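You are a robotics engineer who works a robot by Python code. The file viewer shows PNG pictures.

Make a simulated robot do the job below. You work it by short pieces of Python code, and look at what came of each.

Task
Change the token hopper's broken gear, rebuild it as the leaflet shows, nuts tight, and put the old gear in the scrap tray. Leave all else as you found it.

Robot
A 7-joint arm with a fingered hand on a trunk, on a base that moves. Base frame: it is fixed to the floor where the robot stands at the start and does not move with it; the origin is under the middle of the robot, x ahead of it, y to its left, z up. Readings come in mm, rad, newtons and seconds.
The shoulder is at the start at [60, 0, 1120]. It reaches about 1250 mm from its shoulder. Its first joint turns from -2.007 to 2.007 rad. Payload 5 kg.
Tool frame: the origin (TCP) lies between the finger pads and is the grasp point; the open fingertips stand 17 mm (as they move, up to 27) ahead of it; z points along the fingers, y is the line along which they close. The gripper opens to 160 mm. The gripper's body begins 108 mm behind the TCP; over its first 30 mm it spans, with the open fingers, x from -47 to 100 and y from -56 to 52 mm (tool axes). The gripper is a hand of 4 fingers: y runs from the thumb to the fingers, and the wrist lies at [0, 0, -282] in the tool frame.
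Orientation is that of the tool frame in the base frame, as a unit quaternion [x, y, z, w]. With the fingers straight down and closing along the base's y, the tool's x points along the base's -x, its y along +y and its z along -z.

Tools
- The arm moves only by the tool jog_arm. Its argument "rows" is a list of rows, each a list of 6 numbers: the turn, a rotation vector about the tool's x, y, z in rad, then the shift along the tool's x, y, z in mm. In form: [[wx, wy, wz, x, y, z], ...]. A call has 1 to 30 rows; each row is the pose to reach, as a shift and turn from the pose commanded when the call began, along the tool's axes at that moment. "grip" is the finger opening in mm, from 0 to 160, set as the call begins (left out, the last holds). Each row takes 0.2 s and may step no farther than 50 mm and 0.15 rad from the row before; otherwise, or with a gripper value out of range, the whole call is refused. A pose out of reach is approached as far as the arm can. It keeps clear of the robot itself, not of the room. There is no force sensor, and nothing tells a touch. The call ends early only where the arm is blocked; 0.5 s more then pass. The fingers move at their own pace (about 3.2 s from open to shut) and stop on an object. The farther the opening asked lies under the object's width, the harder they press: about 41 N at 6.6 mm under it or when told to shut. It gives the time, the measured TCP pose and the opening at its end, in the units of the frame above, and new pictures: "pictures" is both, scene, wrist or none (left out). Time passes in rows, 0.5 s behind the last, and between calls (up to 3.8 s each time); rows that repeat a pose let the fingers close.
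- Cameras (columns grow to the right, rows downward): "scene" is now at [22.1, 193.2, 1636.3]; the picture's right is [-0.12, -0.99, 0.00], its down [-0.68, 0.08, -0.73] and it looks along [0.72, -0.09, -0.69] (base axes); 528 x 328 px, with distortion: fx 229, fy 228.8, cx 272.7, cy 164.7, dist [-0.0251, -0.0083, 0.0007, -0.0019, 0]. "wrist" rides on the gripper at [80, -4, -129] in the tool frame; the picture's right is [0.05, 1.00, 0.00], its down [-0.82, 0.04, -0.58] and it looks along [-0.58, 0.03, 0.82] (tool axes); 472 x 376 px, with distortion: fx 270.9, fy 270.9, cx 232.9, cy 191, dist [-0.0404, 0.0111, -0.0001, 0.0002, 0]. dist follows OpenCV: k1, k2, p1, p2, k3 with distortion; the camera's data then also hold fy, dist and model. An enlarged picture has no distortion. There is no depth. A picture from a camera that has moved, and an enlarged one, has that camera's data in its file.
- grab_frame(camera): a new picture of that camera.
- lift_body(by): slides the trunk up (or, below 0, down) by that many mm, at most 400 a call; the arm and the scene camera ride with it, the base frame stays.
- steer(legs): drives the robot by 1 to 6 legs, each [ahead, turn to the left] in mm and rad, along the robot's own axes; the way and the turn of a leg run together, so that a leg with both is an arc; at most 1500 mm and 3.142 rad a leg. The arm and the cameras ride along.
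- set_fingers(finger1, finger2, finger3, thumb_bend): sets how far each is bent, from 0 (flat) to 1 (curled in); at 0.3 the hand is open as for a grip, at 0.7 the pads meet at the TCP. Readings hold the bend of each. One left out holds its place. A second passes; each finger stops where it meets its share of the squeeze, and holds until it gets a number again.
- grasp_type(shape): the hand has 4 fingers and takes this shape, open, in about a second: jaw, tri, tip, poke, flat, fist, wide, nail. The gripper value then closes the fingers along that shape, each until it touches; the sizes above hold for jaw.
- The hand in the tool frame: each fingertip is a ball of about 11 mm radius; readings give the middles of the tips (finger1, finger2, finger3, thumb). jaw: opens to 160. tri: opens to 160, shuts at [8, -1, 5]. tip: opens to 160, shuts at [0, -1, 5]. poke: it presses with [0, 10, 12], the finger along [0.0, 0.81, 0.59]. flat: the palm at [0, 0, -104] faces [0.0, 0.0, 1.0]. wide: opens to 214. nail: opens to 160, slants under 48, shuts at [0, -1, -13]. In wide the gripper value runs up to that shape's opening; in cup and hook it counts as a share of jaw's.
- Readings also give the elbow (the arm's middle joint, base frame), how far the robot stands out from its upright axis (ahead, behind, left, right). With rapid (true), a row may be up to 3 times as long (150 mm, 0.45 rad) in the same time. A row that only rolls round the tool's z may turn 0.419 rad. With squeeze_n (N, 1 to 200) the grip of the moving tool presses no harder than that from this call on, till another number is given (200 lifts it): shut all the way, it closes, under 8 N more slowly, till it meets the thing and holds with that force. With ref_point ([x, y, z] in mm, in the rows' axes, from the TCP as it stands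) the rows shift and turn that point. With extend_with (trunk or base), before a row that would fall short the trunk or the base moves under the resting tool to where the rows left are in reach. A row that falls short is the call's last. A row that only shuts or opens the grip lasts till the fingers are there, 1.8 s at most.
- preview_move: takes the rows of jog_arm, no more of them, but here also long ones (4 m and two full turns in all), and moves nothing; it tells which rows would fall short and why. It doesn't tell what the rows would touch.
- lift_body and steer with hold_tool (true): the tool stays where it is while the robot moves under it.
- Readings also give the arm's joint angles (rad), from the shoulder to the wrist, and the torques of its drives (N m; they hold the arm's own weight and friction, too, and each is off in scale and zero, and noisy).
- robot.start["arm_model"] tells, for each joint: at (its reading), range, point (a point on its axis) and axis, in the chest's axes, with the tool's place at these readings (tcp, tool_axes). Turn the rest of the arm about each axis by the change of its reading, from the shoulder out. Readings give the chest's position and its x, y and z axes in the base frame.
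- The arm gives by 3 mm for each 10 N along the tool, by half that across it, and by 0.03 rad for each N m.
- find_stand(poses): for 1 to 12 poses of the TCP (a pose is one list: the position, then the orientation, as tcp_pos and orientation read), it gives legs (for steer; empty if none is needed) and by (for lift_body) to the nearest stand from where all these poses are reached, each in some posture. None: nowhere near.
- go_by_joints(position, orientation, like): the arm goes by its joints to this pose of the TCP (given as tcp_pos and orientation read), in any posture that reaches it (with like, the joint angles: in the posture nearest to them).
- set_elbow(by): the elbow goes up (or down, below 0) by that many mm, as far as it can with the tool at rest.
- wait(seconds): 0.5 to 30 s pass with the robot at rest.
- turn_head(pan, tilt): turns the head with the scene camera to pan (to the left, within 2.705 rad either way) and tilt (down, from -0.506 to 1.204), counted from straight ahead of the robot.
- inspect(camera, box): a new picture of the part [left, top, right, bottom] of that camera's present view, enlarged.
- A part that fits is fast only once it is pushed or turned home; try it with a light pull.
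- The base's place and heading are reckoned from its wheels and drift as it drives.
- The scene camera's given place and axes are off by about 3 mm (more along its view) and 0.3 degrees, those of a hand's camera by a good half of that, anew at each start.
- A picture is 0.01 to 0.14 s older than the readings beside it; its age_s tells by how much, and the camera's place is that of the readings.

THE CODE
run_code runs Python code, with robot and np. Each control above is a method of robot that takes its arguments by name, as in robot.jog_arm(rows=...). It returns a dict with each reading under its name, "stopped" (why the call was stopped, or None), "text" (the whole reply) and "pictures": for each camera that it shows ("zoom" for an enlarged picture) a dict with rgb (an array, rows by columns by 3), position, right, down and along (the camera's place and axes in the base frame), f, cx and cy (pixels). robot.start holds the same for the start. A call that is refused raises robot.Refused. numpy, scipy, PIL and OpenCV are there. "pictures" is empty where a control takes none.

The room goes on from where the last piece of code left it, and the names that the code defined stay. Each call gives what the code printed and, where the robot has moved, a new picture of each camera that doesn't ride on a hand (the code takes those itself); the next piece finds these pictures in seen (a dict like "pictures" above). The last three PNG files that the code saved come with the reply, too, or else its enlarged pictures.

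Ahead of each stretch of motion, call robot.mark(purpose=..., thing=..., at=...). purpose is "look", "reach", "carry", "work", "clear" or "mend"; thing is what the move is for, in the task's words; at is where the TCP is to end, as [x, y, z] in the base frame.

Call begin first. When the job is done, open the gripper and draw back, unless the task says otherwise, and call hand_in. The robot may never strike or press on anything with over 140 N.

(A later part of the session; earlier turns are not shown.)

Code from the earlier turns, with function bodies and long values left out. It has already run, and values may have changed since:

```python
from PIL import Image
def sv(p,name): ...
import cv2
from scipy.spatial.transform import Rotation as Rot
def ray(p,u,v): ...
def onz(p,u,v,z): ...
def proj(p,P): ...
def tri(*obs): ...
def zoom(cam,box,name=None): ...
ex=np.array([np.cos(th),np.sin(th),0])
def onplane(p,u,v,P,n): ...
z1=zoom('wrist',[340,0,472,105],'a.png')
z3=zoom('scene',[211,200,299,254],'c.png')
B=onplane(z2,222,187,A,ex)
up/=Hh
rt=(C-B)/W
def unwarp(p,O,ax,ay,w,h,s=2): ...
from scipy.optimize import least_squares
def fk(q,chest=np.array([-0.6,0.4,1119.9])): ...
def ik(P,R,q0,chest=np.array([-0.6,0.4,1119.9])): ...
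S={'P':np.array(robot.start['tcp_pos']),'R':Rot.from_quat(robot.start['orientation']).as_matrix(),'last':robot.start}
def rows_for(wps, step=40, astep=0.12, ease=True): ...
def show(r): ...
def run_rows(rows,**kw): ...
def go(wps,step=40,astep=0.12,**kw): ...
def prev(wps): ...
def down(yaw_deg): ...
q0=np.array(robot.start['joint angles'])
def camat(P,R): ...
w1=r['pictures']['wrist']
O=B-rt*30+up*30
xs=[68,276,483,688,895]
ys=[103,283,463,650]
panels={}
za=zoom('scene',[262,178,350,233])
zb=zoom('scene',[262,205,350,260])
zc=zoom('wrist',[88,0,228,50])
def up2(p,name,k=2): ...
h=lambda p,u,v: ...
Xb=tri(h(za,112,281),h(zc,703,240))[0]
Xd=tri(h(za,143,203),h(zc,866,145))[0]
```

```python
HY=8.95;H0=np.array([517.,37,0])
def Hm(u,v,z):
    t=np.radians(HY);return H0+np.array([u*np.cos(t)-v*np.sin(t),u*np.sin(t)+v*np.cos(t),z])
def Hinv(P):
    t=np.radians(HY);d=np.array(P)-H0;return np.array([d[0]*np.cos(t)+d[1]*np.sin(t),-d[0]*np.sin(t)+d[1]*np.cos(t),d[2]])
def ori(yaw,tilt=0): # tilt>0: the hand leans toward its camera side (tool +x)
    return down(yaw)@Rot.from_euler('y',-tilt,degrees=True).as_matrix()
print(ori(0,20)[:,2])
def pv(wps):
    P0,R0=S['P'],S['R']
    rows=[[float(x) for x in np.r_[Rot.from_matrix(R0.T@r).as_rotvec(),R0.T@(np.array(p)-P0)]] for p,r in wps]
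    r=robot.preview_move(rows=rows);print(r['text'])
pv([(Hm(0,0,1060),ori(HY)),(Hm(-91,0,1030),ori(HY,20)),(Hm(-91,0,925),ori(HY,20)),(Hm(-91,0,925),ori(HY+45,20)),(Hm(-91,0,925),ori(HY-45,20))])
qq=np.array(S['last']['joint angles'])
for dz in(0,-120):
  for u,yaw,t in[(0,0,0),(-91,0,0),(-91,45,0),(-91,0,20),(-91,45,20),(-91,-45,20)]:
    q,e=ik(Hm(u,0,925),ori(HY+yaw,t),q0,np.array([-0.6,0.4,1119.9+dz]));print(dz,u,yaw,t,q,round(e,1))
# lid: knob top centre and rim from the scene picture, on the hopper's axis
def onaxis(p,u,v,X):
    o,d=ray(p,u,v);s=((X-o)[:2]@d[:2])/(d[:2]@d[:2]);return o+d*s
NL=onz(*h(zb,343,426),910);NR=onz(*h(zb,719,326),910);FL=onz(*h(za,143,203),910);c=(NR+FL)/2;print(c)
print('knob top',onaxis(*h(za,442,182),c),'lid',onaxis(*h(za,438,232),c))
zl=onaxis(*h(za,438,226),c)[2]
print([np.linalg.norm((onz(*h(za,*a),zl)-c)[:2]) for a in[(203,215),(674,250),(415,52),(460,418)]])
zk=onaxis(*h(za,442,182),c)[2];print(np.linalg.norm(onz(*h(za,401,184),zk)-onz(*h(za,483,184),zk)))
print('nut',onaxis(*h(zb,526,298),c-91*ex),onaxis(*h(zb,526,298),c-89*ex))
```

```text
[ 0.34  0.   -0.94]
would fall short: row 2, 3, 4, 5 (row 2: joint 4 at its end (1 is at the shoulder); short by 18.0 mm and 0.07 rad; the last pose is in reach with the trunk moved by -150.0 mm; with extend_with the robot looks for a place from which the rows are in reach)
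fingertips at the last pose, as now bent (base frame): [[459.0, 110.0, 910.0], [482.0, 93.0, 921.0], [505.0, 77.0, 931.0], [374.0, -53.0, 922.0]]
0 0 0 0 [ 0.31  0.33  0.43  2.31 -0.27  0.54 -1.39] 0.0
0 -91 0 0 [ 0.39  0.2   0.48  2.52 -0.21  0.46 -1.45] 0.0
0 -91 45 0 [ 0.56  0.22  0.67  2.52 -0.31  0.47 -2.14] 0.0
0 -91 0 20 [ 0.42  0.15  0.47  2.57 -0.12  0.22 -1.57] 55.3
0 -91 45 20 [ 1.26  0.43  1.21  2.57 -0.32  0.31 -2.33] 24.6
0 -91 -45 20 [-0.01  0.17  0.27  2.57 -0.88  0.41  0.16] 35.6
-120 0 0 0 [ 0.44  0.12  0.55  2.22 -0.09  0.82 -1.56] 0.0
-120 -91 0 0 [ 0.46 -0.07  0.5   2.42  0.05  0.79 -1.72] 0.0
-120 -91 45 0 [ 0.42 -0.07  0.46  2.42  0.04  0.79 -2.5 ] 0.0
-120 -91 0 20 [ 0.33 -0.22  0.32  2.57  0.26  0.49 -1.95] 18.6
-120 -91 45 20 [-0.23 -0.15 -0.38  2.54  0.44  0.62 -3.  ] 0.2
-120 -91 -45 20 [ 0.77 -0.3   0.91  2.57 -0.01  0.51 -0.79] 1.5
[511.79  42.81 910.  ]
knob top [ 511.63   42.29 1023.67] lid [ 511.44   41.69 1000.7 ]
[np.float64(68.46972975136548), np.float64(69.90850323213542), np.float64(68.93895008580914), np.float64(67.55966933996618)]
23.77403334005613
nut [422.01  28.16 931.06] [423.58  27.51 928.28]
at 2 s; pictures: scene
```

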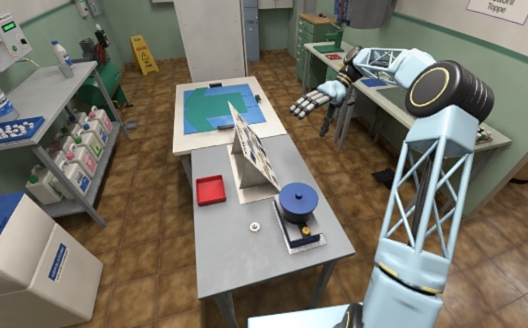

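```python
robot.mark(purpose='look',thing='floor behind the robot',at=[float(x) for x in S['P']])
r=robot.turn_head(pan=2.6,tilt=0.8);p=r['pictures']['scene'];up2(p,'a.png')
for P in[(-310,0,0),(-600,0,0),(-600,350,0),(-600,-350,0),(-1000,0,0)]: print(P,proj(p,P))
```

```text
(-310, 0, 0) [[215.79 372.88]]
(-600, 0, 0) [[197.82 319.49]]
(-600, 350, 0) [[249.46 287.93]]
(-600, -350, 0) [[138.13 354.84]]
(-1000, 0, 0) [[179.46 262.56]]
at 5 s; pictures: scene, a.png
```

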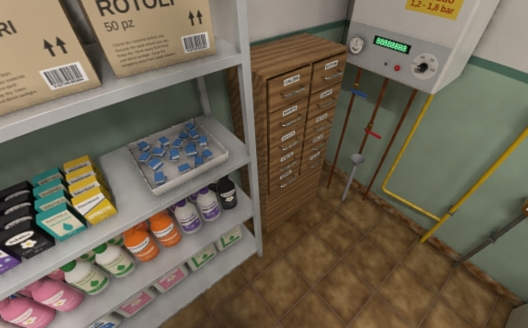

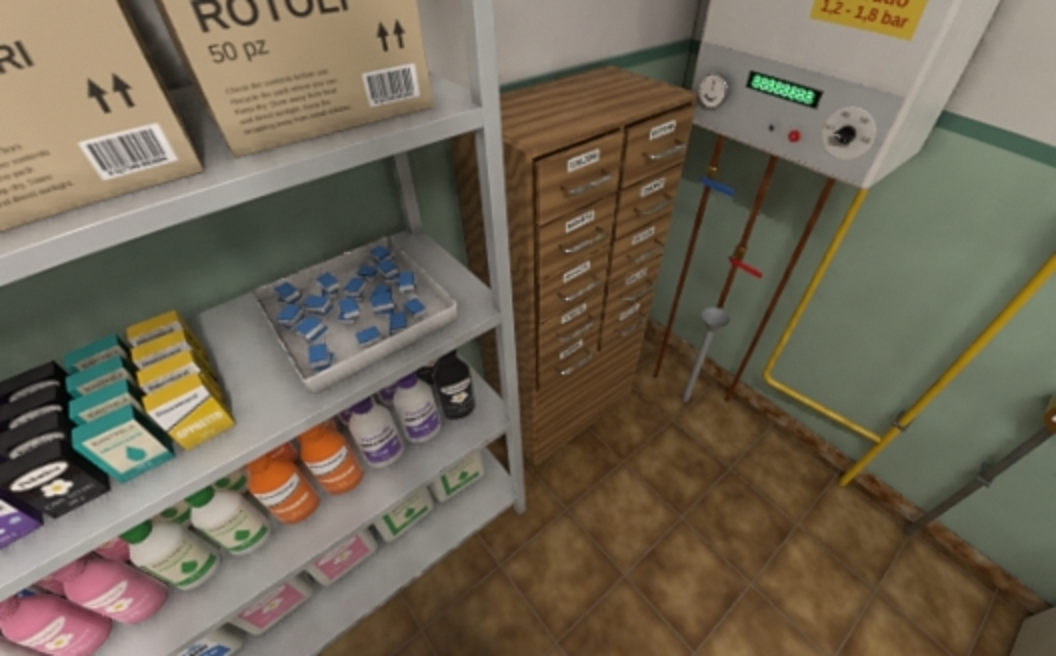

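```python
print(p['position'])
a=onz(*h(p,521,513),0);print('leg',a)
for uv in[(515,500),(420,570),(305,652)]:
    print([onz(*h(p,*uv),z) for z in(0,100,150)])
print(onaxis(*h(p,500,322),a),onaxis(*h(p,487,120),a),onaxis(*h(p,511,490),a))
zs=onaxis(*h(p,500,318),a)[2];print(onz(*h(p,0,590),zs),onz(*h(p,250,455),zs))
zs=onaxis(*h(p,487,110),a)[2];print(onz(*h(p,0,256),zs),onz(*h(p,250,172),zs))
```

```text
[-129.   244.6 1632.8]
leg [-748.53  511.98    0.  ]
[array([-802.04,  516.28,    0.  ]), array([-760.82,  499.64,  100.  ]), array([-740.21,  491.32,  150.  ])]
[array([-751.73,  132.83,    0.  ]), array([-713.59,  139.67,  100.  ]), array([-694.53,  143.09,  150.  ])]
[array([-705.48, -248.18,    0.  ]), array([-670.17, -218.  ,  100.  ]), array([-652.52, -202.91,  150.  ])]
[-750.72  506.79  967.94] [-746.57  516.44 1374.96] [-757.68  488.4   196.06]
[-631.35 -312.62  979.34] [-676.84   26.15  979.34]
[-681.35  -25.57 1388.83] [-721.42  206.2  1388.83]
at 5 s; pictures: none, as the robot has not moved
```

```python
robot.mark(purpose='reach',thing='hopper lid',at=[622.,-40.,1153.])
r=robot.turn_head(pan=-0.1,tilt=0.86)
r=robot.steer(legs=[[-140,0]]);print(r['text'])
S['P']=np.array(r['tcp_pos']);S['R']=Rot.from_quat(r['orientation']).as_matrix();S['last']=r
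s2=r['pictures']['scene'];w2=robot.grab_frame(camera='wrist')['pictures']['wrist']
up2(w2,'a.png');print(s2['position'])
def zoomat(cam,P,k=6,name=None,ref=None):
    ref=ref or robot.grab_frame(camera=cam)['pictures'][cam]
    u,v=proj(ref,P)[0];Hh_,W_=ref['rgb'].shape[:2];w=W_/k;hh=Hh_/k
    l=min(max(u-w/2,0),W_-w);t=min(max(v-hh/2,0),Hh_-hh)
    z=zoom(cam,[round(l),round(t),round(l+w),round(t+hh)])
    if name: up2(z,name)
    return z
```

```text
time_s: 9.4
tcp_pos: [621.5, -43.5, 1152.1]
orientation: [-0.151, 0.912, 0.367, -0.107]
gripper_width: 160.1
shape: jaw
bend: [0.3, 0.3, 0.3, 0.3]
fingertips: [[29.0, 89.2, 6.5], [0.5, 90.4, 6.1], [-30.9, 89.6, 5.6], [0.0, -92.1, 3.5]]
joint angles: [0.6, 0.815, 0.628, 1.159, 0.23, 1.684, -1.969]
joint torques: [-1.68, -62.36, 9.37, -17.59, 0.83, 0.54, 0.31]
elbow: [252.4, -200.2, 1434.2]
trunk travel left (down, up): [-475.0, 515.0]
robot x, y, heading: [-139.5, -3.7, -0.0]
stands out: [904.0, 310.0, 350.0, 350.0]
chest position: [-140.7, -0.4, 1119.5]
chest axes: [[1.0, -0.0026, -0.0003], [0.0026, 1.0, 0.0001], [0.0003, -0.0001, 1.0]]
head pan, tilt: [-0.099, 0.86]
[-122.4  195.4 1628. ]
at 9 s; pictures: scene, a.png
```

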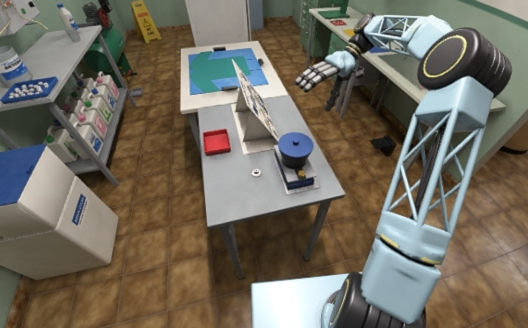

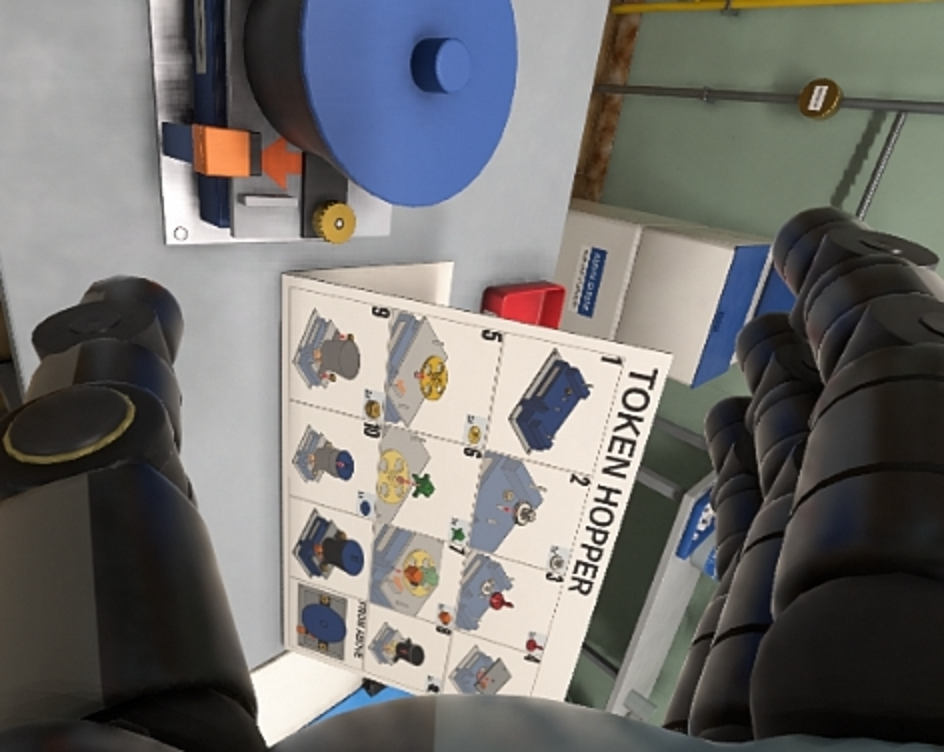

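```python
w2a=zoom('wrist',[74,40,204,130]);up2(w2a,'a.png')
w2b=zoom('wrist',[130,0,270,110]);up2(w2b,'b.png')
s2a=zoomat('scene',Hm(-20,0,920),k=4.6,name='c.png',ref=s2)
```

```text
at 9 s; pictures: a.png, b.png, c.png
```

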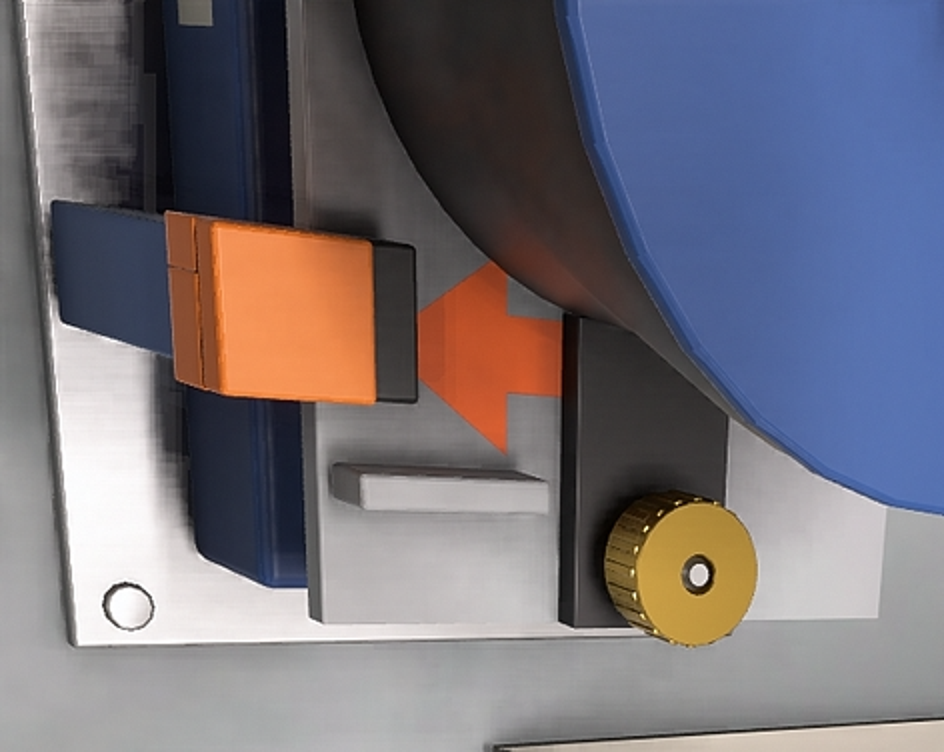

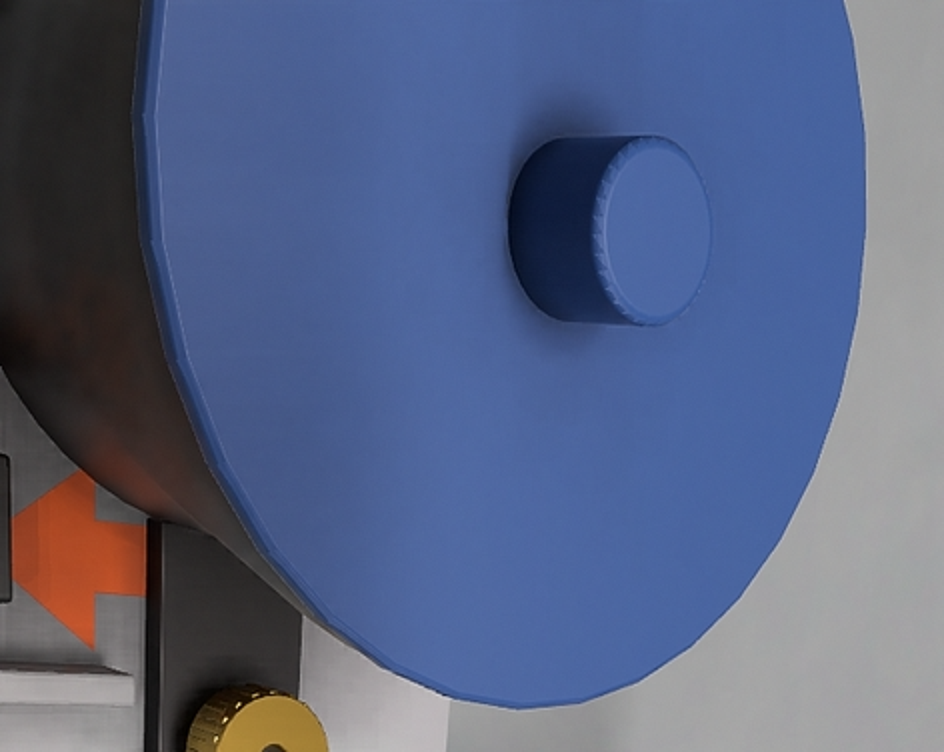

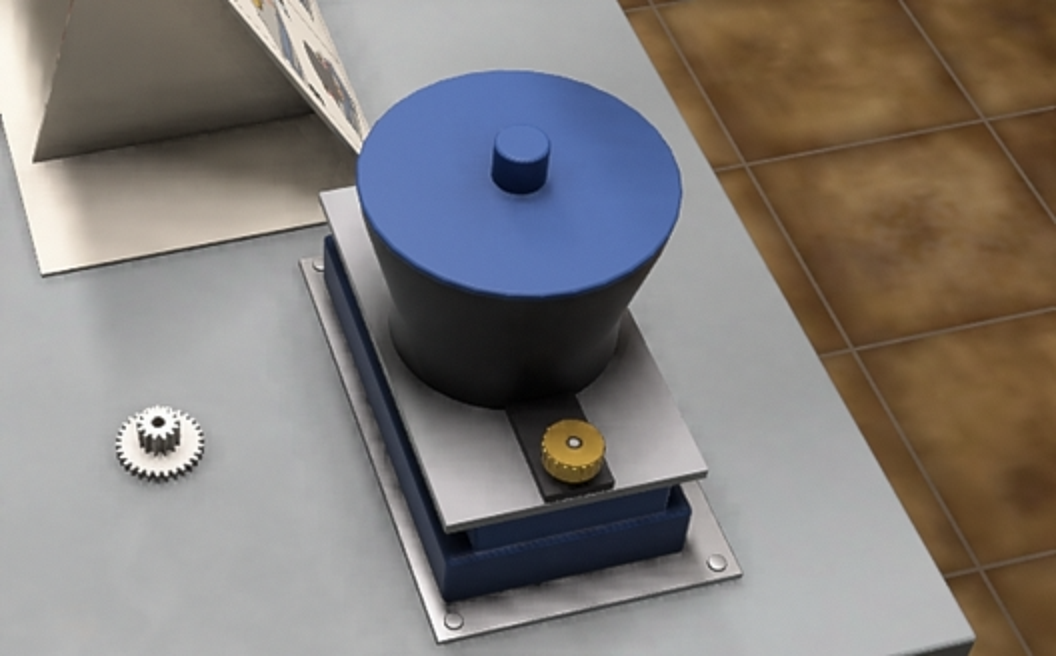

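```python
OBS=[]
def add(p,cam,d,k=2,epoch=1):
    for n,(u,v) in d.items(): OBS.append((p,cam,epoch,n,(u+.5)/k-.5,(v+.5)/k-.5))
add(z1,'w',dict(bFR=(104,250),oFR=(137,224),dFR=(268,222)),1,0)
add(zc,'w',dict(bFR=(52,63),oFR=(109,27),bFL=(703,240),oFL=(676,193),dFL=(866,145)),2,0)
add(za,'s',dict(bFL=(112,281),oFL=(141,290),dFL=(143,203),knob=(442,182),sN=(528,620)),2,0)
add(zb,'s',dict(bNL=(333,583),bNR=(770,460),oNL=(354,548),oNR=(733,444),dNL=(343,426),dNR=(719,326),sN=(526,298)),2,0)
add(s2a,'s',dict(bFL=(299,259),bNL=(438,639),bNR=(742,571),oFL=(319,265),oNL=(454,620),oNR=(717,562),dFL=(320,193),dNL=(447,525),dNR=(707,471),sN=(573,442),knob=(522,144)))
add(w2a,'w',dict(bFR=(77,644),oFR=(130,606),dFR=(323,623),dFL=(879,617),sF=(701,574)))
add(w2b,'w',dict(knob=(657,231)))
PAR=dict(x=517,y=37,yaw=9.,zb=850,bl=122,bw=72,ol=114,ow=64,zo=852,dl=105,dw=60,zd=912,du=0,dv=0,da=0,su=91,zs=935,ku=0,kv=0,zk=1025)
PRI=dict(du=.5,dv=.5,da=.3,ku=1,kv=1)
for c,a,b in(('w',1.7,.17),('s',3,.3)):
    for i in 'xyz': PAR[c+'t'+i]=0;PRI[c+'t'+i]=a;PAR[c+'r'+i]=0;PRI[c+'r'+i]=b
PRI['stz']=6
for n,s_ in(('ex',3),('ey',3),('ea',.3)): PAR[n]=0;PRI[n]=s_
FREE={}
def mpt(n,Q):
    if n in FREE: return np.array([Q[n+'.x'],Q[n+'.y'],Q[n+'.z']])
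    if n[0] in 'bod' and len(n)==3:
        su={'F':1,'N':-1}[n[1]];sv_={'L':1,'R':-1}[n[2]];u,v,z=su*Q[n[0]+'l'],sv_*Q[n[0]+'w'],Q['z'+n[0]]
        if n[0]=='d':
            a=np.radians(Q['da']);u,v=u-a*v+Q['du'],v+a*u+Q['dv']
    elif n in('sN','sF'): u,v,z=(1 if n=='sF' else -1)*Q['su'],0,Q['zs']
    elif n=='knob': u,v,z=Q['ku'],Q['kv'],Q['zk']
    t=np.radians(Q['yaw']);return np.array([Q['x']+u*np.cos(t)-v*np.sin(t),Q['y']+u*np.sin(t)+v*np.cos(t),z])
def camof(p): return 's' if p['rgb'].shape[1]==528 else 'w'
def corr(p,Q=None,epoch=1,extra=None):
    Q=Q or PAR;cam=camof(p)
    Rc=np.array([p['right'],p['down'],p['along']]).T
    pos=np.array(p['position'])+Rc@np.array([Q[cam+'t'+i] for i in 'xyz'])
    Rc=Rc@Rot.from_rotvec(np.radians([Q[cam+'r'+i] for i in 'xyz'])).as_matrix()
    if extra is not None:
        pos=pos+extra[:3];Rc=Rot.from_rotvec(np.radians(extra[3:])).as_matrix()@Rc
    if epoch==0:
        E=Rot.from_euler('z',Q['ea'],degrees=True).as_matrix();pos=E@pos+[Q['ex'],Q['ey'],0];Rc=E@Rc
    q=dict(p);q.update(position=pos,right=Rc[:,0],down=Rc[:,1],along=Rc[:,2]);return q
def key(p): return tuple(np.round(np.r_[p['position'],p['along']],4))
VIEW={}
def BA(verbose=True,st=.4,sr=.08):
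    names=list(PAR);views=list(dict.fromkeys(key(o[0]) for o in OBS))
    def res(x):
        Q=dict(zip(names,x));e=x[len(names):].reshape(-1,6);out=[];cache={}
        for p,cam,ep,n,u,v in OBS:
            if id(p) not in cache: cache[id(p)]=corr(p,Q,ep,e[views.index(key(p))])
            out+=list((proj(cache[id(p)],mpt(n,Q))[0]-[u,v])/0.8)
        return np.r_[out,[Q[n]/PRI[n] for n in PRI],(e/[st,st,st,sr,sr,sr]).ravel()]
    s=least_squares(res,np.r_[[PAR[n] for n in names],np.zeros(6*len(views))],loss='soft_l1',f_scale=2)
    PAR.update(zip(names,s.x))
    for k_,e in zip(views,s.x[len(names):].reshape(-1,6)): VIEW[k_]=e
    sd=np.sqrt(np.diag(np.linalg.pinv(s.jac.T@s.jac)))
    print(', '.join(f'{n}={PAR[n]:.2f}±{d:.2f}' for n,d in zip(names,sd)))
    e=s.fun[:2*len(OBS)].reshape(-1,2)*.8;print('rms',np.sqrt((e**2).mean()),[(o[3],np.round(x,1).tolist()) for o,x in zip(OBS,e) if np.abs(x).max()>1.5])
    print(s.x[len(names):].reshape(-1,6))
    global H0,HY
    H0=np.array([PAR['x'],PAR['y'],0]);HY=PAR['yaw']
BA()
```

```text
x=516.51±2.19, y=38.97±2.54, yaw=9.11±0.22, zb=859.07±3.73, bl=123.18±1.08, bw=73.03±0.58, ol=115.50±1.03, ow=63.52±0.52, zo=860.37±3.71, dl=106.24±0.94, dw=59.96±0.48, zd=921.45±3.26, du=-0.27±0.27, dv=5.51±0.32, da=-0.18±0.12, su=93.45±0.83, zs=942.32±3.38, ku=1.20±0.62, kv=3.09±0.77, zk=1033.57±2.47, wtx=0.72±1.62, wrx=-0.14±0.16, wty=-1.09±1.74, wry=0.66±0.28, wtz=0.62±1.12, wrz=0.17±0.16, stx=4.43±2.83, srx=0.20±0.19, sty=-8.83±3.56, sry=-0.55±0.22, stz=-20.06±7.23, srz=0.19±0.18, ex=-0.12±1.18, ey=0.00±1.51, ea=-0.10±0.13
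rms 2.235646900809406 [('sN', [8.0, -1.2]), ('sN', [8.1, -1.3]), ('sN', [6.1, -0.0]), ('sF', [-13.3, 0.0])]
[[ 0.07  0.15 -0.01  0.06  0.02 -0.01]
 [-0.24 -0.01  0.13  0.03  0.06 -0.02]
 [ 0.17 -0.14  0.12 -0.04 -0.08  0.01]
 [-0.15  0.07 -0.    0.07  0.06 -0.  ]
 [ 0.15 -0.07 -0.24  0.   -0.1   0.01]]
at 9 s; pictures: none, as the robot has not moved
```

```python
PAR['bv']=-6;PAR['dv']=0;PAR['y']+=6
_mpt=mpt
def mpt(n,Q):
    P=_mpt(n,Q)
    if n not in FREE and n[0] in 'bo' and len(n)==3:
        t=np.radians(Q['yaw']);P=P+Q['bv']*np.array([-np.sin(t),np.cos(t),0])
    return P
BA()
```

```text
x=516.79±1.93, y=40.12±1.74, yaw=9.30±0.19, zb=855.71±3.09, bl=121.36±0.73, bw=72.39±0.43, ol=113.71±0.70, ow=62.92±0.38, zo=857.11±3.08, dl=104.77±0.64, dw=59.48±0.35, zd=917.39±2.72, du=-0.18±0.23, dv=-0.10±0.26, da=-0.18±0.11, su=91.96±0.58, zs=939.27±2.60, ku=-0.00±0.44, kv=-0.16±0.43, zk=1030.03±2.11, wtx=0.18±1.55, wrx=0.06±0.14, wty=-1.05±1.68, wry=-0.03±0.14, wtz=0.71±1.08, wrz=-0.02±0.13, stx=-1.29±2.26, srx=0.40±0.16, sty=-2.50±2.52, sry=0.07±0.15, stz=-4.26±4.48, srz=-0.37±0.17, ex=-0.50±0.99, ey=-0.93±1.43, ea=-0.01±0.12, bv=-7.21±0.33
rms 0.3300773042404026 []
[[ 0.07  0.   -0.05  0.    0.   -0.01]
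 [-0.15 -0.02  0.04  0.    0.04  0.02]
 [ 0.07  0.   -0.   -0.03 -0.02  0.02]
 [-0.05  0.02  0.05  0.   -0.   -0.01]
 [ 0.06  0.   -0.03 -0.01 -0.05 -0.01]]
at 9 s; pictures: none, as the robot has not moved
```

```python
ZT=PAR['zb']-3
def topview(p,z,u0,u1,v0,v1,s=1.5,grid=50,cor=True):
    q=corr(p) if cor else p
    O=Hm(u1,v1,z);eu=Hm(1,0,0)-Hm(0,0,0);ev=Hm(0,1,0)-Hm(0,0,0)
    im=unwarp(q,O,-ev,-eu,v1-v0,u1-u0,s).copy()
    if grid:
        for u in np.arange(np.ceil(u0/grid)*grid,u1,grid):
            y=int(round((u1-u)*s));cv2.line(im,(0,y),(im.shape[1],y),(255,255,0),1);cv2.putText(im,'%g'%u,(2,y-2),0,.45,(0,0,255),1)
        for v in np.arange(np.ceil(v0/grid)*grid,v1,grid):
            x=int(round((v1-v)*s));cv2.line(im,(x,0),(x,im.shape[0]),(255,255,0),1);cv2.putText(im,'%g'%v,(x+2,12),0,.45,(0,0,255),1)
    return im
s2b=zoom('scene',[190,90,360,235])
Image.fromarray(topview(s2b,ZT,-220,620,-220,440,s=1.3)).save('a.png')
```

```text
at 9 s; pictures: a.png
```

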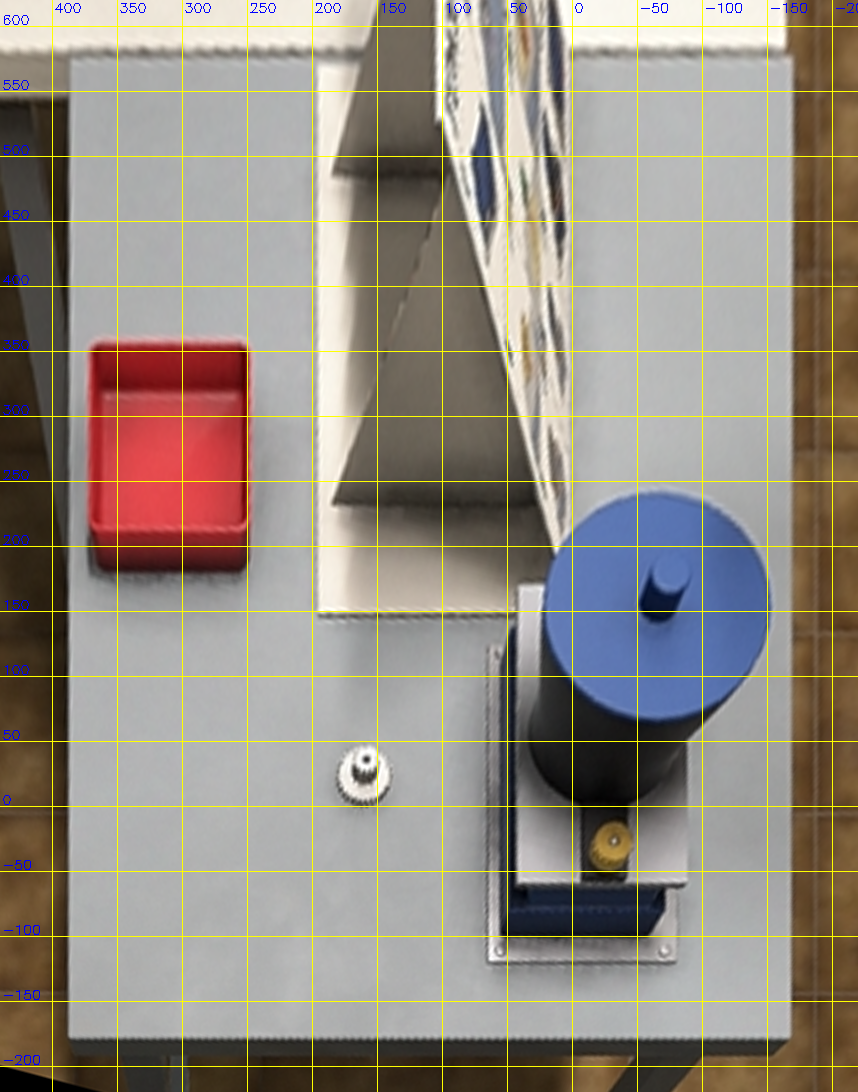

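```python
robot.mark(purpose='reach',thing='hopper lid',at=[float(x) for x in Hm(0,0,1016)])
r=robot.grasp_type(shape='tip');print(r['fingertips'],r['bend'],r['gripper_width'])
r=go([(Hm(0,0,1085),ori(HY))],grip=50,pictures='both');print(r['fingertips'],r['bend'])
w3=r['pictures']['wrist'];s3=r['pictures']['scene'];up2(w3,'a.png')
s3a=zoomat('scene',Hm(0,10,1110),k=3.5,name='b.png',ref=s3)
```

```text
[[30.5, 122.7, -14.0], [0.5, 90.4, 6.1], [-29.7, 122.8, -14.2], [-0.5, -92.2, 4.1]] [0.03, 0.3, 0.03, 0.27] 160.1
t 12.4 stop None tcp [515.8, 38.9, 1086.6] err [-0.99 -1.22  1.6 ] rerr [ 0. -0.  0.] w 61.4 q [0.335, 0.33, 0.49, 1.854, -0.182, 1.0, -1.508]
[[30.5, 122.7, -14.0], [-0.4, 37.1, 6.8], [-29.7, 122.8, -14.2], [0.2, -48.6, 4.7]] [0.02, 0.57, 0.02, 0.53]
at 13 s; pictures: scene, a.png, b.png
```

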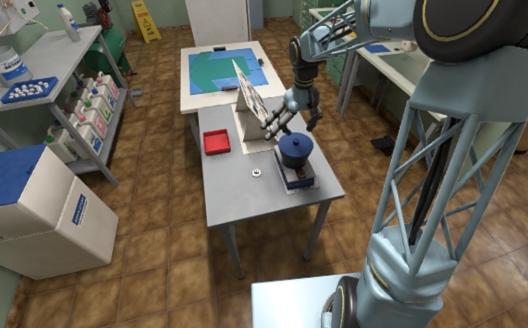

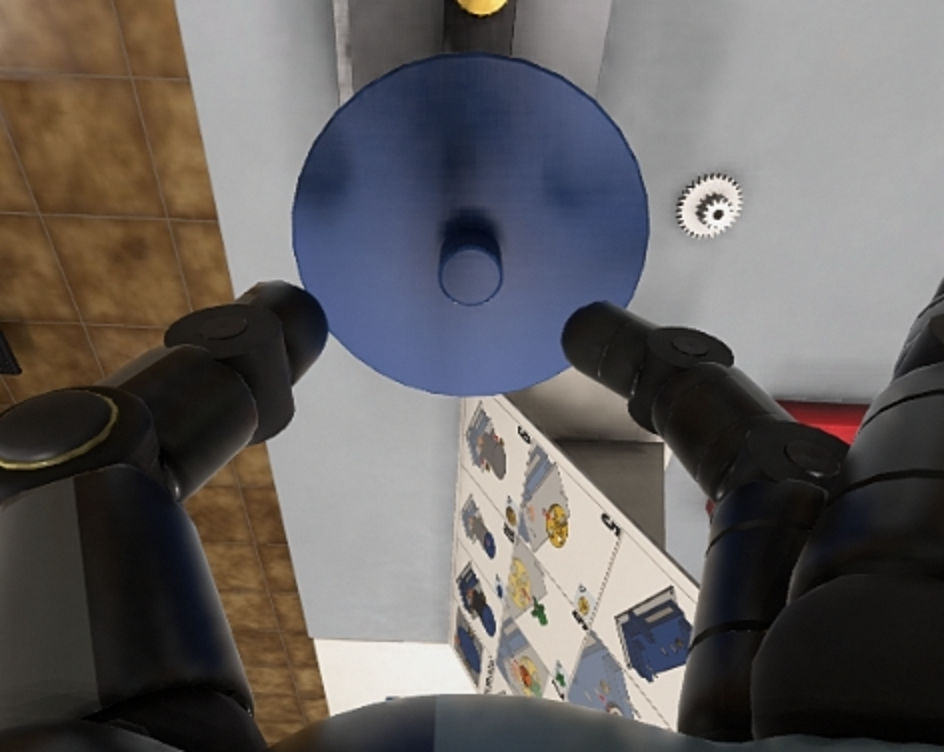

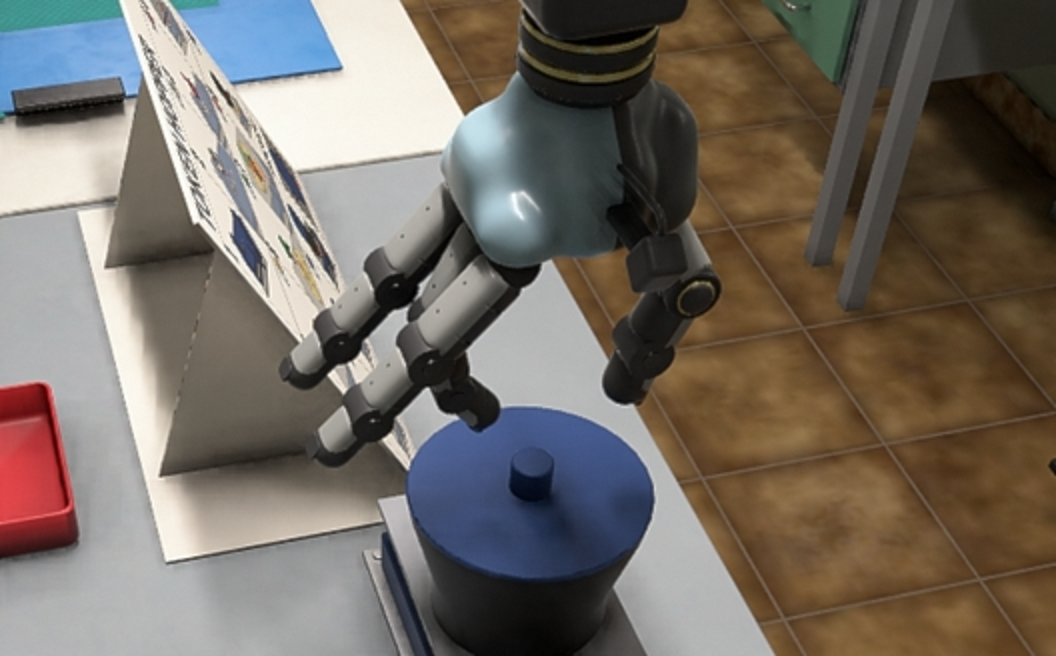

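```python
w3a=zoomat('wrist',Hm(0,0,1030),k=5,name='a.png',ref=w3)
w3b=zoomat('wrist',Hm(23,160,865),k=6,name='b.png',ref=w3)
s3b=zoomat('scene',Hm(23,160,865),k=6,name='c.png',ref=s3)
r=robot.wait(seconds=0.5) if False else None
print(proj(corr(w3a),mpt('knob',PAR))*2)
```

```text
[[474.37 399.32]]
at 13 s; pictures: a.png, b.png, c.png
```

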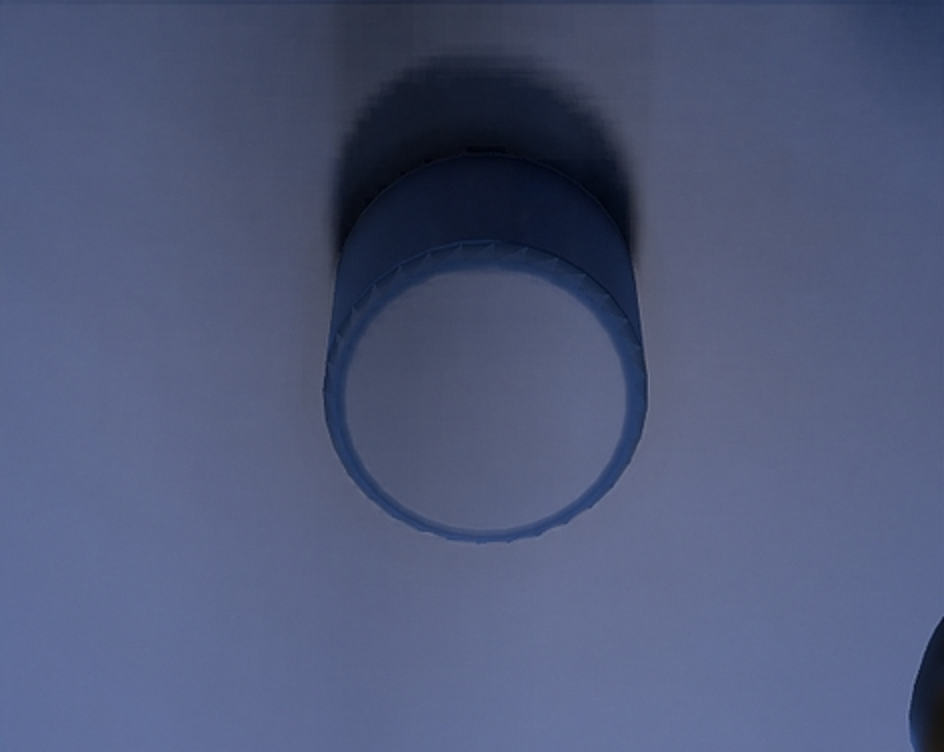

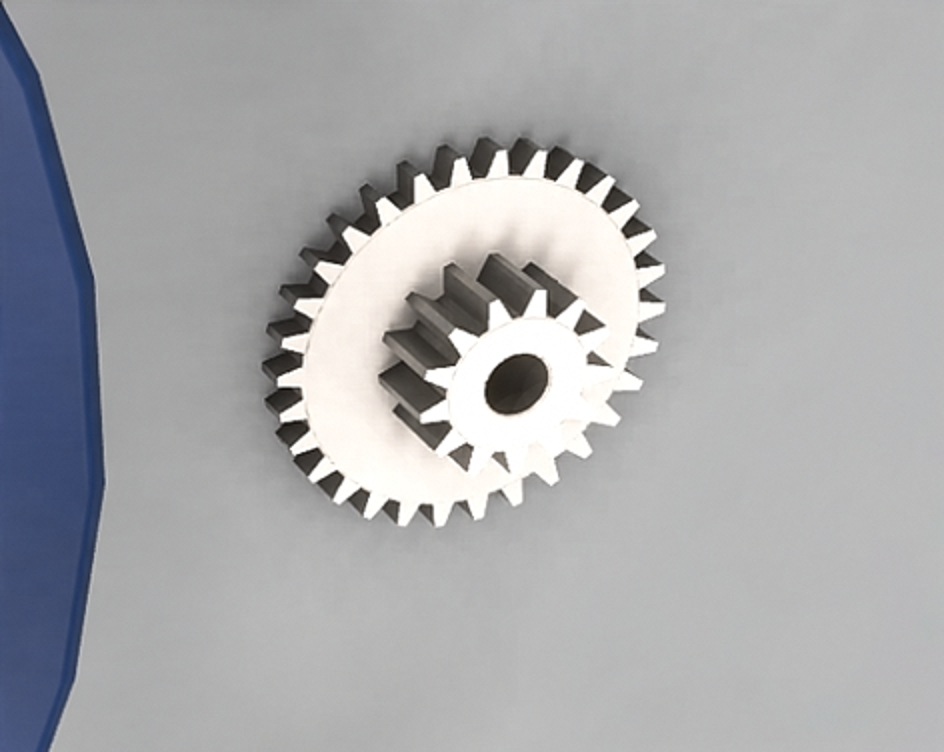

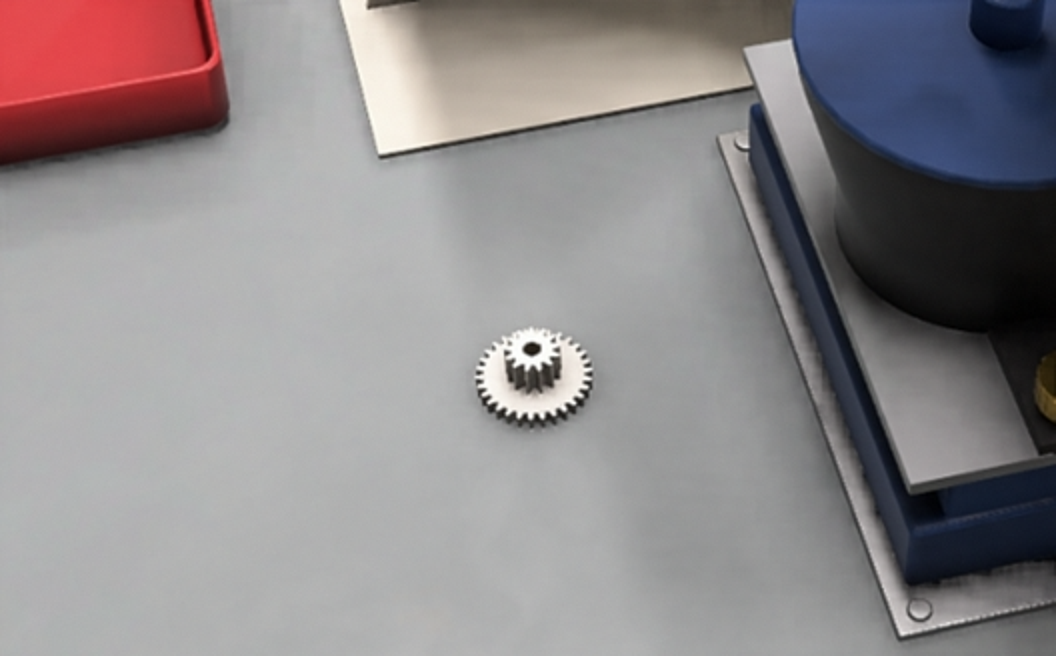

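```python
def free(n,P):
    FREE[n]=1
    for i,a in enumerate('xyz'): PAR[n+'.'+a]=float(P[i])
free('gear',Hm(23,160,876));free('lfoot',Hm(148,195,ZT))
add(w3a,'w',dict(knob=(486,399)));add(w3b,'w',dict(gear=(517,384)))
add(s3b,'s',dict(gear=(532,349),bFL=(718,136),oFL=(742,143),dFL=(744,48),dNL=(911,487),bNL=(900,636),oNL=(920,608),lfoot=(380,155)))
add(s2a,'s',dict(gear=(159,422),lfoot=(42,274)))
add(z3,'s',dict(gear=(261,151),lfoot=(176,27)),1,0)
BA()
print(Hinv(mpt('gear',PAR)))
```

```text
x=516.87±1.91, y=40.41±1.46, yaw=9.35±0.17, zb=854.73±1.75, bl=121.44±0.58, bw=72.46±0.32, ol=113.78±0.56, ow=63.04±0.29, zo=856.22±1.74, dl=104.94±0.52, dw=59.55±0.26, zd=916.54±1.53, du=-0.26±0.23, dv=-0.11±0.26, da=-0.19±0.10, su=92.06±0.49, zs=938.42±1.47, ku=-0.03±0.41, kv=-0.09±0.40, zk=1029.32±1.15, wtx=-0.23±1.34, wrx=0.07±0.14, wty=-1.12±1.66, wry=-0.02±0.14, wtz=0.95±0.98, wrz=-0.02±0.11, stx=-1.68±2.20, srx=0.41±0.15, sty=-1.97±2.22, sry=0.06±0.14, stz=-4.74±3.93, srz=-0.40±0.16, ex=-0.33±0.93, ey=-1.09±1.22, ea=0.02±0.10, bv=-7.26±0.31, gear.x=510.19±1.95, gear.y=202.03±1.82, gear.z=871.02±1.96, lfoot.x=629.54±6.42, lfoot.y=256.53±2.18, lfoot.z=852.98±6.93
rms 0.34841705176845544 []
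[[ 0.04  0.03 -0.04  0.01  0.01 -0.01]
 [-0.12 -0.03  0.03 -0.    0.03  0.02]
 [ 0.06 -0.01 -0.02 -0.03 -0.01  0.01]
 [-0.06  0.01  0.04  0.    0.   -0.01]
 [ 0.1   0.06 -0.01 -0.01 -0.05 -0.01]
 [-0.03 -0.09 -0.02 -0.01  0.   -0.01]
 [ 0.    0.04  0.01  0.02 -0.    0.01]
 [ 0.01 -0.01  0.01 -0.01 -0.01 -0.  ]]
[ 19.67 160.55 871.02]
at 13 s; pictures: none, as the robot has not moved
```

```python
ZT=851.
def tips(r):
    f=np.array(r['fingertips']);return f[1],f[3],(f[1]+f[3])/2
def hold(n=1,**kw): return run_rows([[0.]*6]*n,**kw)
r=go([(Hm(0,1,1045),ori(HY)),(Hm(0,1,1026),ori(HY))],step=22,grip=42,pictures='wrist');print(tips(r))
up2(r['pictures']['wrist'],'a.png');w4=r['pictures']['wrist']
```

```text
t 13.7 stop None tcp [516.1, 40.1, 1028.0] err [-0.61 -1.3   2.  ] rerr [-0. -0.  0.] w 42.3 q [0.309, 0.393, 0.468, 1.908, -0.227, 0.89, -1.468]
(array([ 0.2, 29.8,  6.4]), array([  0.2, -33.4,   3.9]), array([ 0.2 , -1.8 ,  5.15]))
at 14 s; pictures: scene, a.png
```

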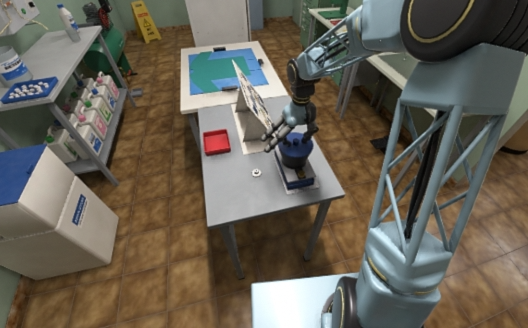

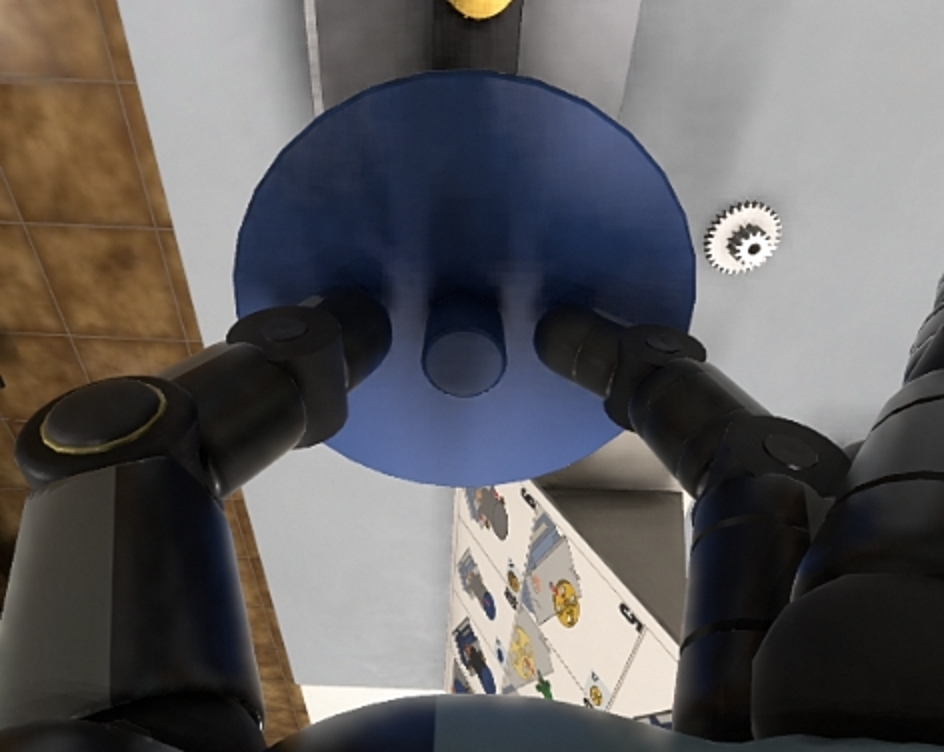

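```python
S['P']=S['P']+[-0.8,-1.25,1.8]
r=go([(Hm(0,1,1026.5),ori(HY))],grip=0,squeeze_n=20,pictures='wrist');print(tips(r),r['bend'])
w5=r['pictures']['wrist'];up2(w5,'a.png')
w5a=zoom('wrist',[160,110,305,225]);up2(w5a,'b.png')
s5a=zoomat('scene',Hm(0,30,1070),k=5,name='c.png')
```

```text
t 14.4 stop None tcp [516.7, 41.8, 1028.4] err [-0.01  0.4   1.9 ] rerr [-0.01 -0.    0.  ] w 32.9 q [0.305, 0.394, 0.468, 1.906, -0.23, 0.892, -1.463]
(array([ 0.1, 24.7,  6. ]), array([  0.1, -30. ,   4.2]), array([ 0.1 , -2.65,  5.1 ])) [0.02, 0.63, 0.02, 0.61]
at 14 s; pictures: scene, a.png, b.png, c.png
```

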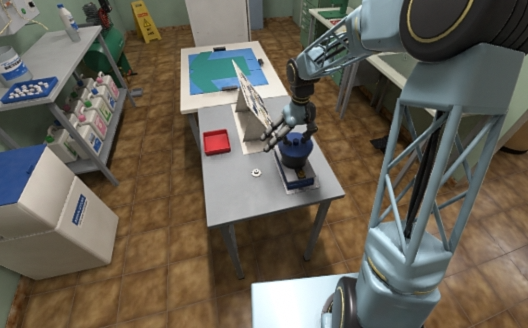

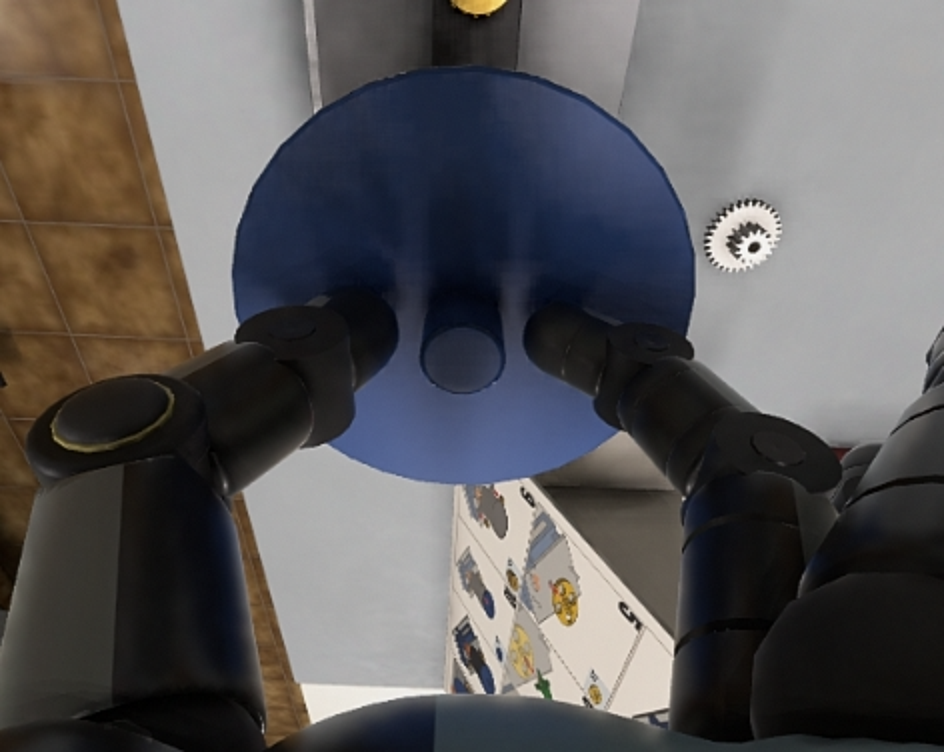

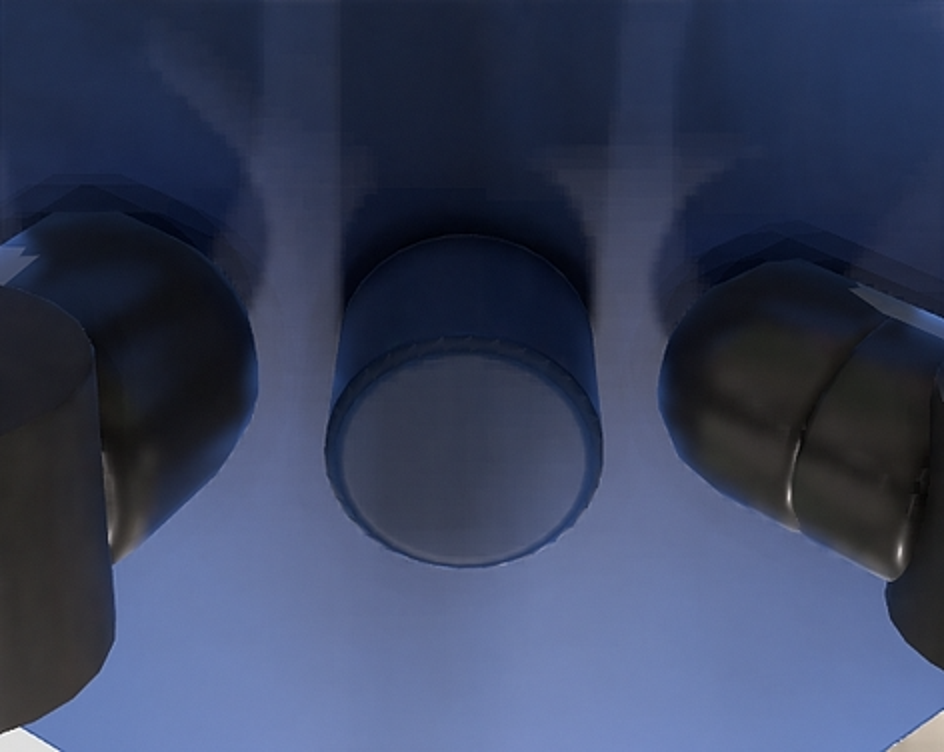

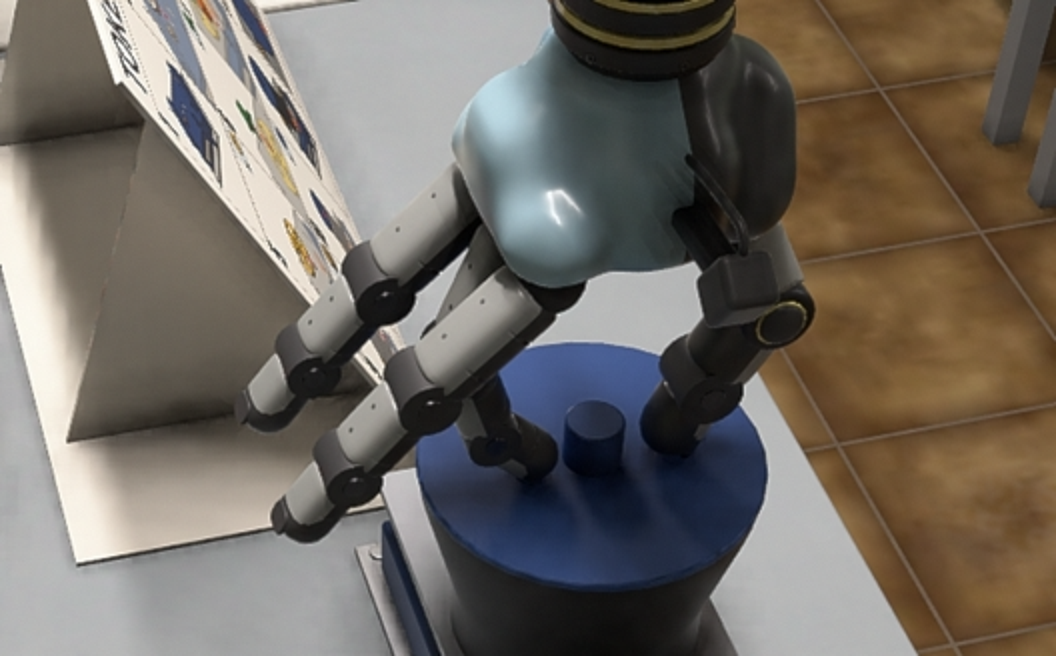

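```python
r=hold(1,grip=0,pictures='wrist');print(tips(r),r['bend'],r['orientation'],r['joint torques'])
w5=r['pictures']['wrist'];up2(w5,'a.png')
w5a=zoom('wrist',[160,110,305,225]);up2(w5a,'b.png')
s5a=zoomat('scene',Hm(0,10,1030),k=6,name='c.png')
```

```text
t 15.1 stop None tcp [517.0, 41.7, 1028.6] err [0.29 0.3  2.1 ] rerr [-0.01 -0.    0.  ] w 22.6 q [0.302, 0.394, 0.466, 1.906, -0.234, 0.892, -1.461]
(array([ 0. , 21.4,  5.5]), array([  0.7, -24.4,   4.3]), array([ 0.35, -1.5 ,  4.9 ])) [0.02, 0.64, 0.02, 0.64] [-0.082, 0.997, -0.003, 0.002] [-3.75, -34.47, 3.2, -11.12, 0.47, -0.22, 0.39]
at 15 s; pictures: scene, a.png, b.png, c.png
```

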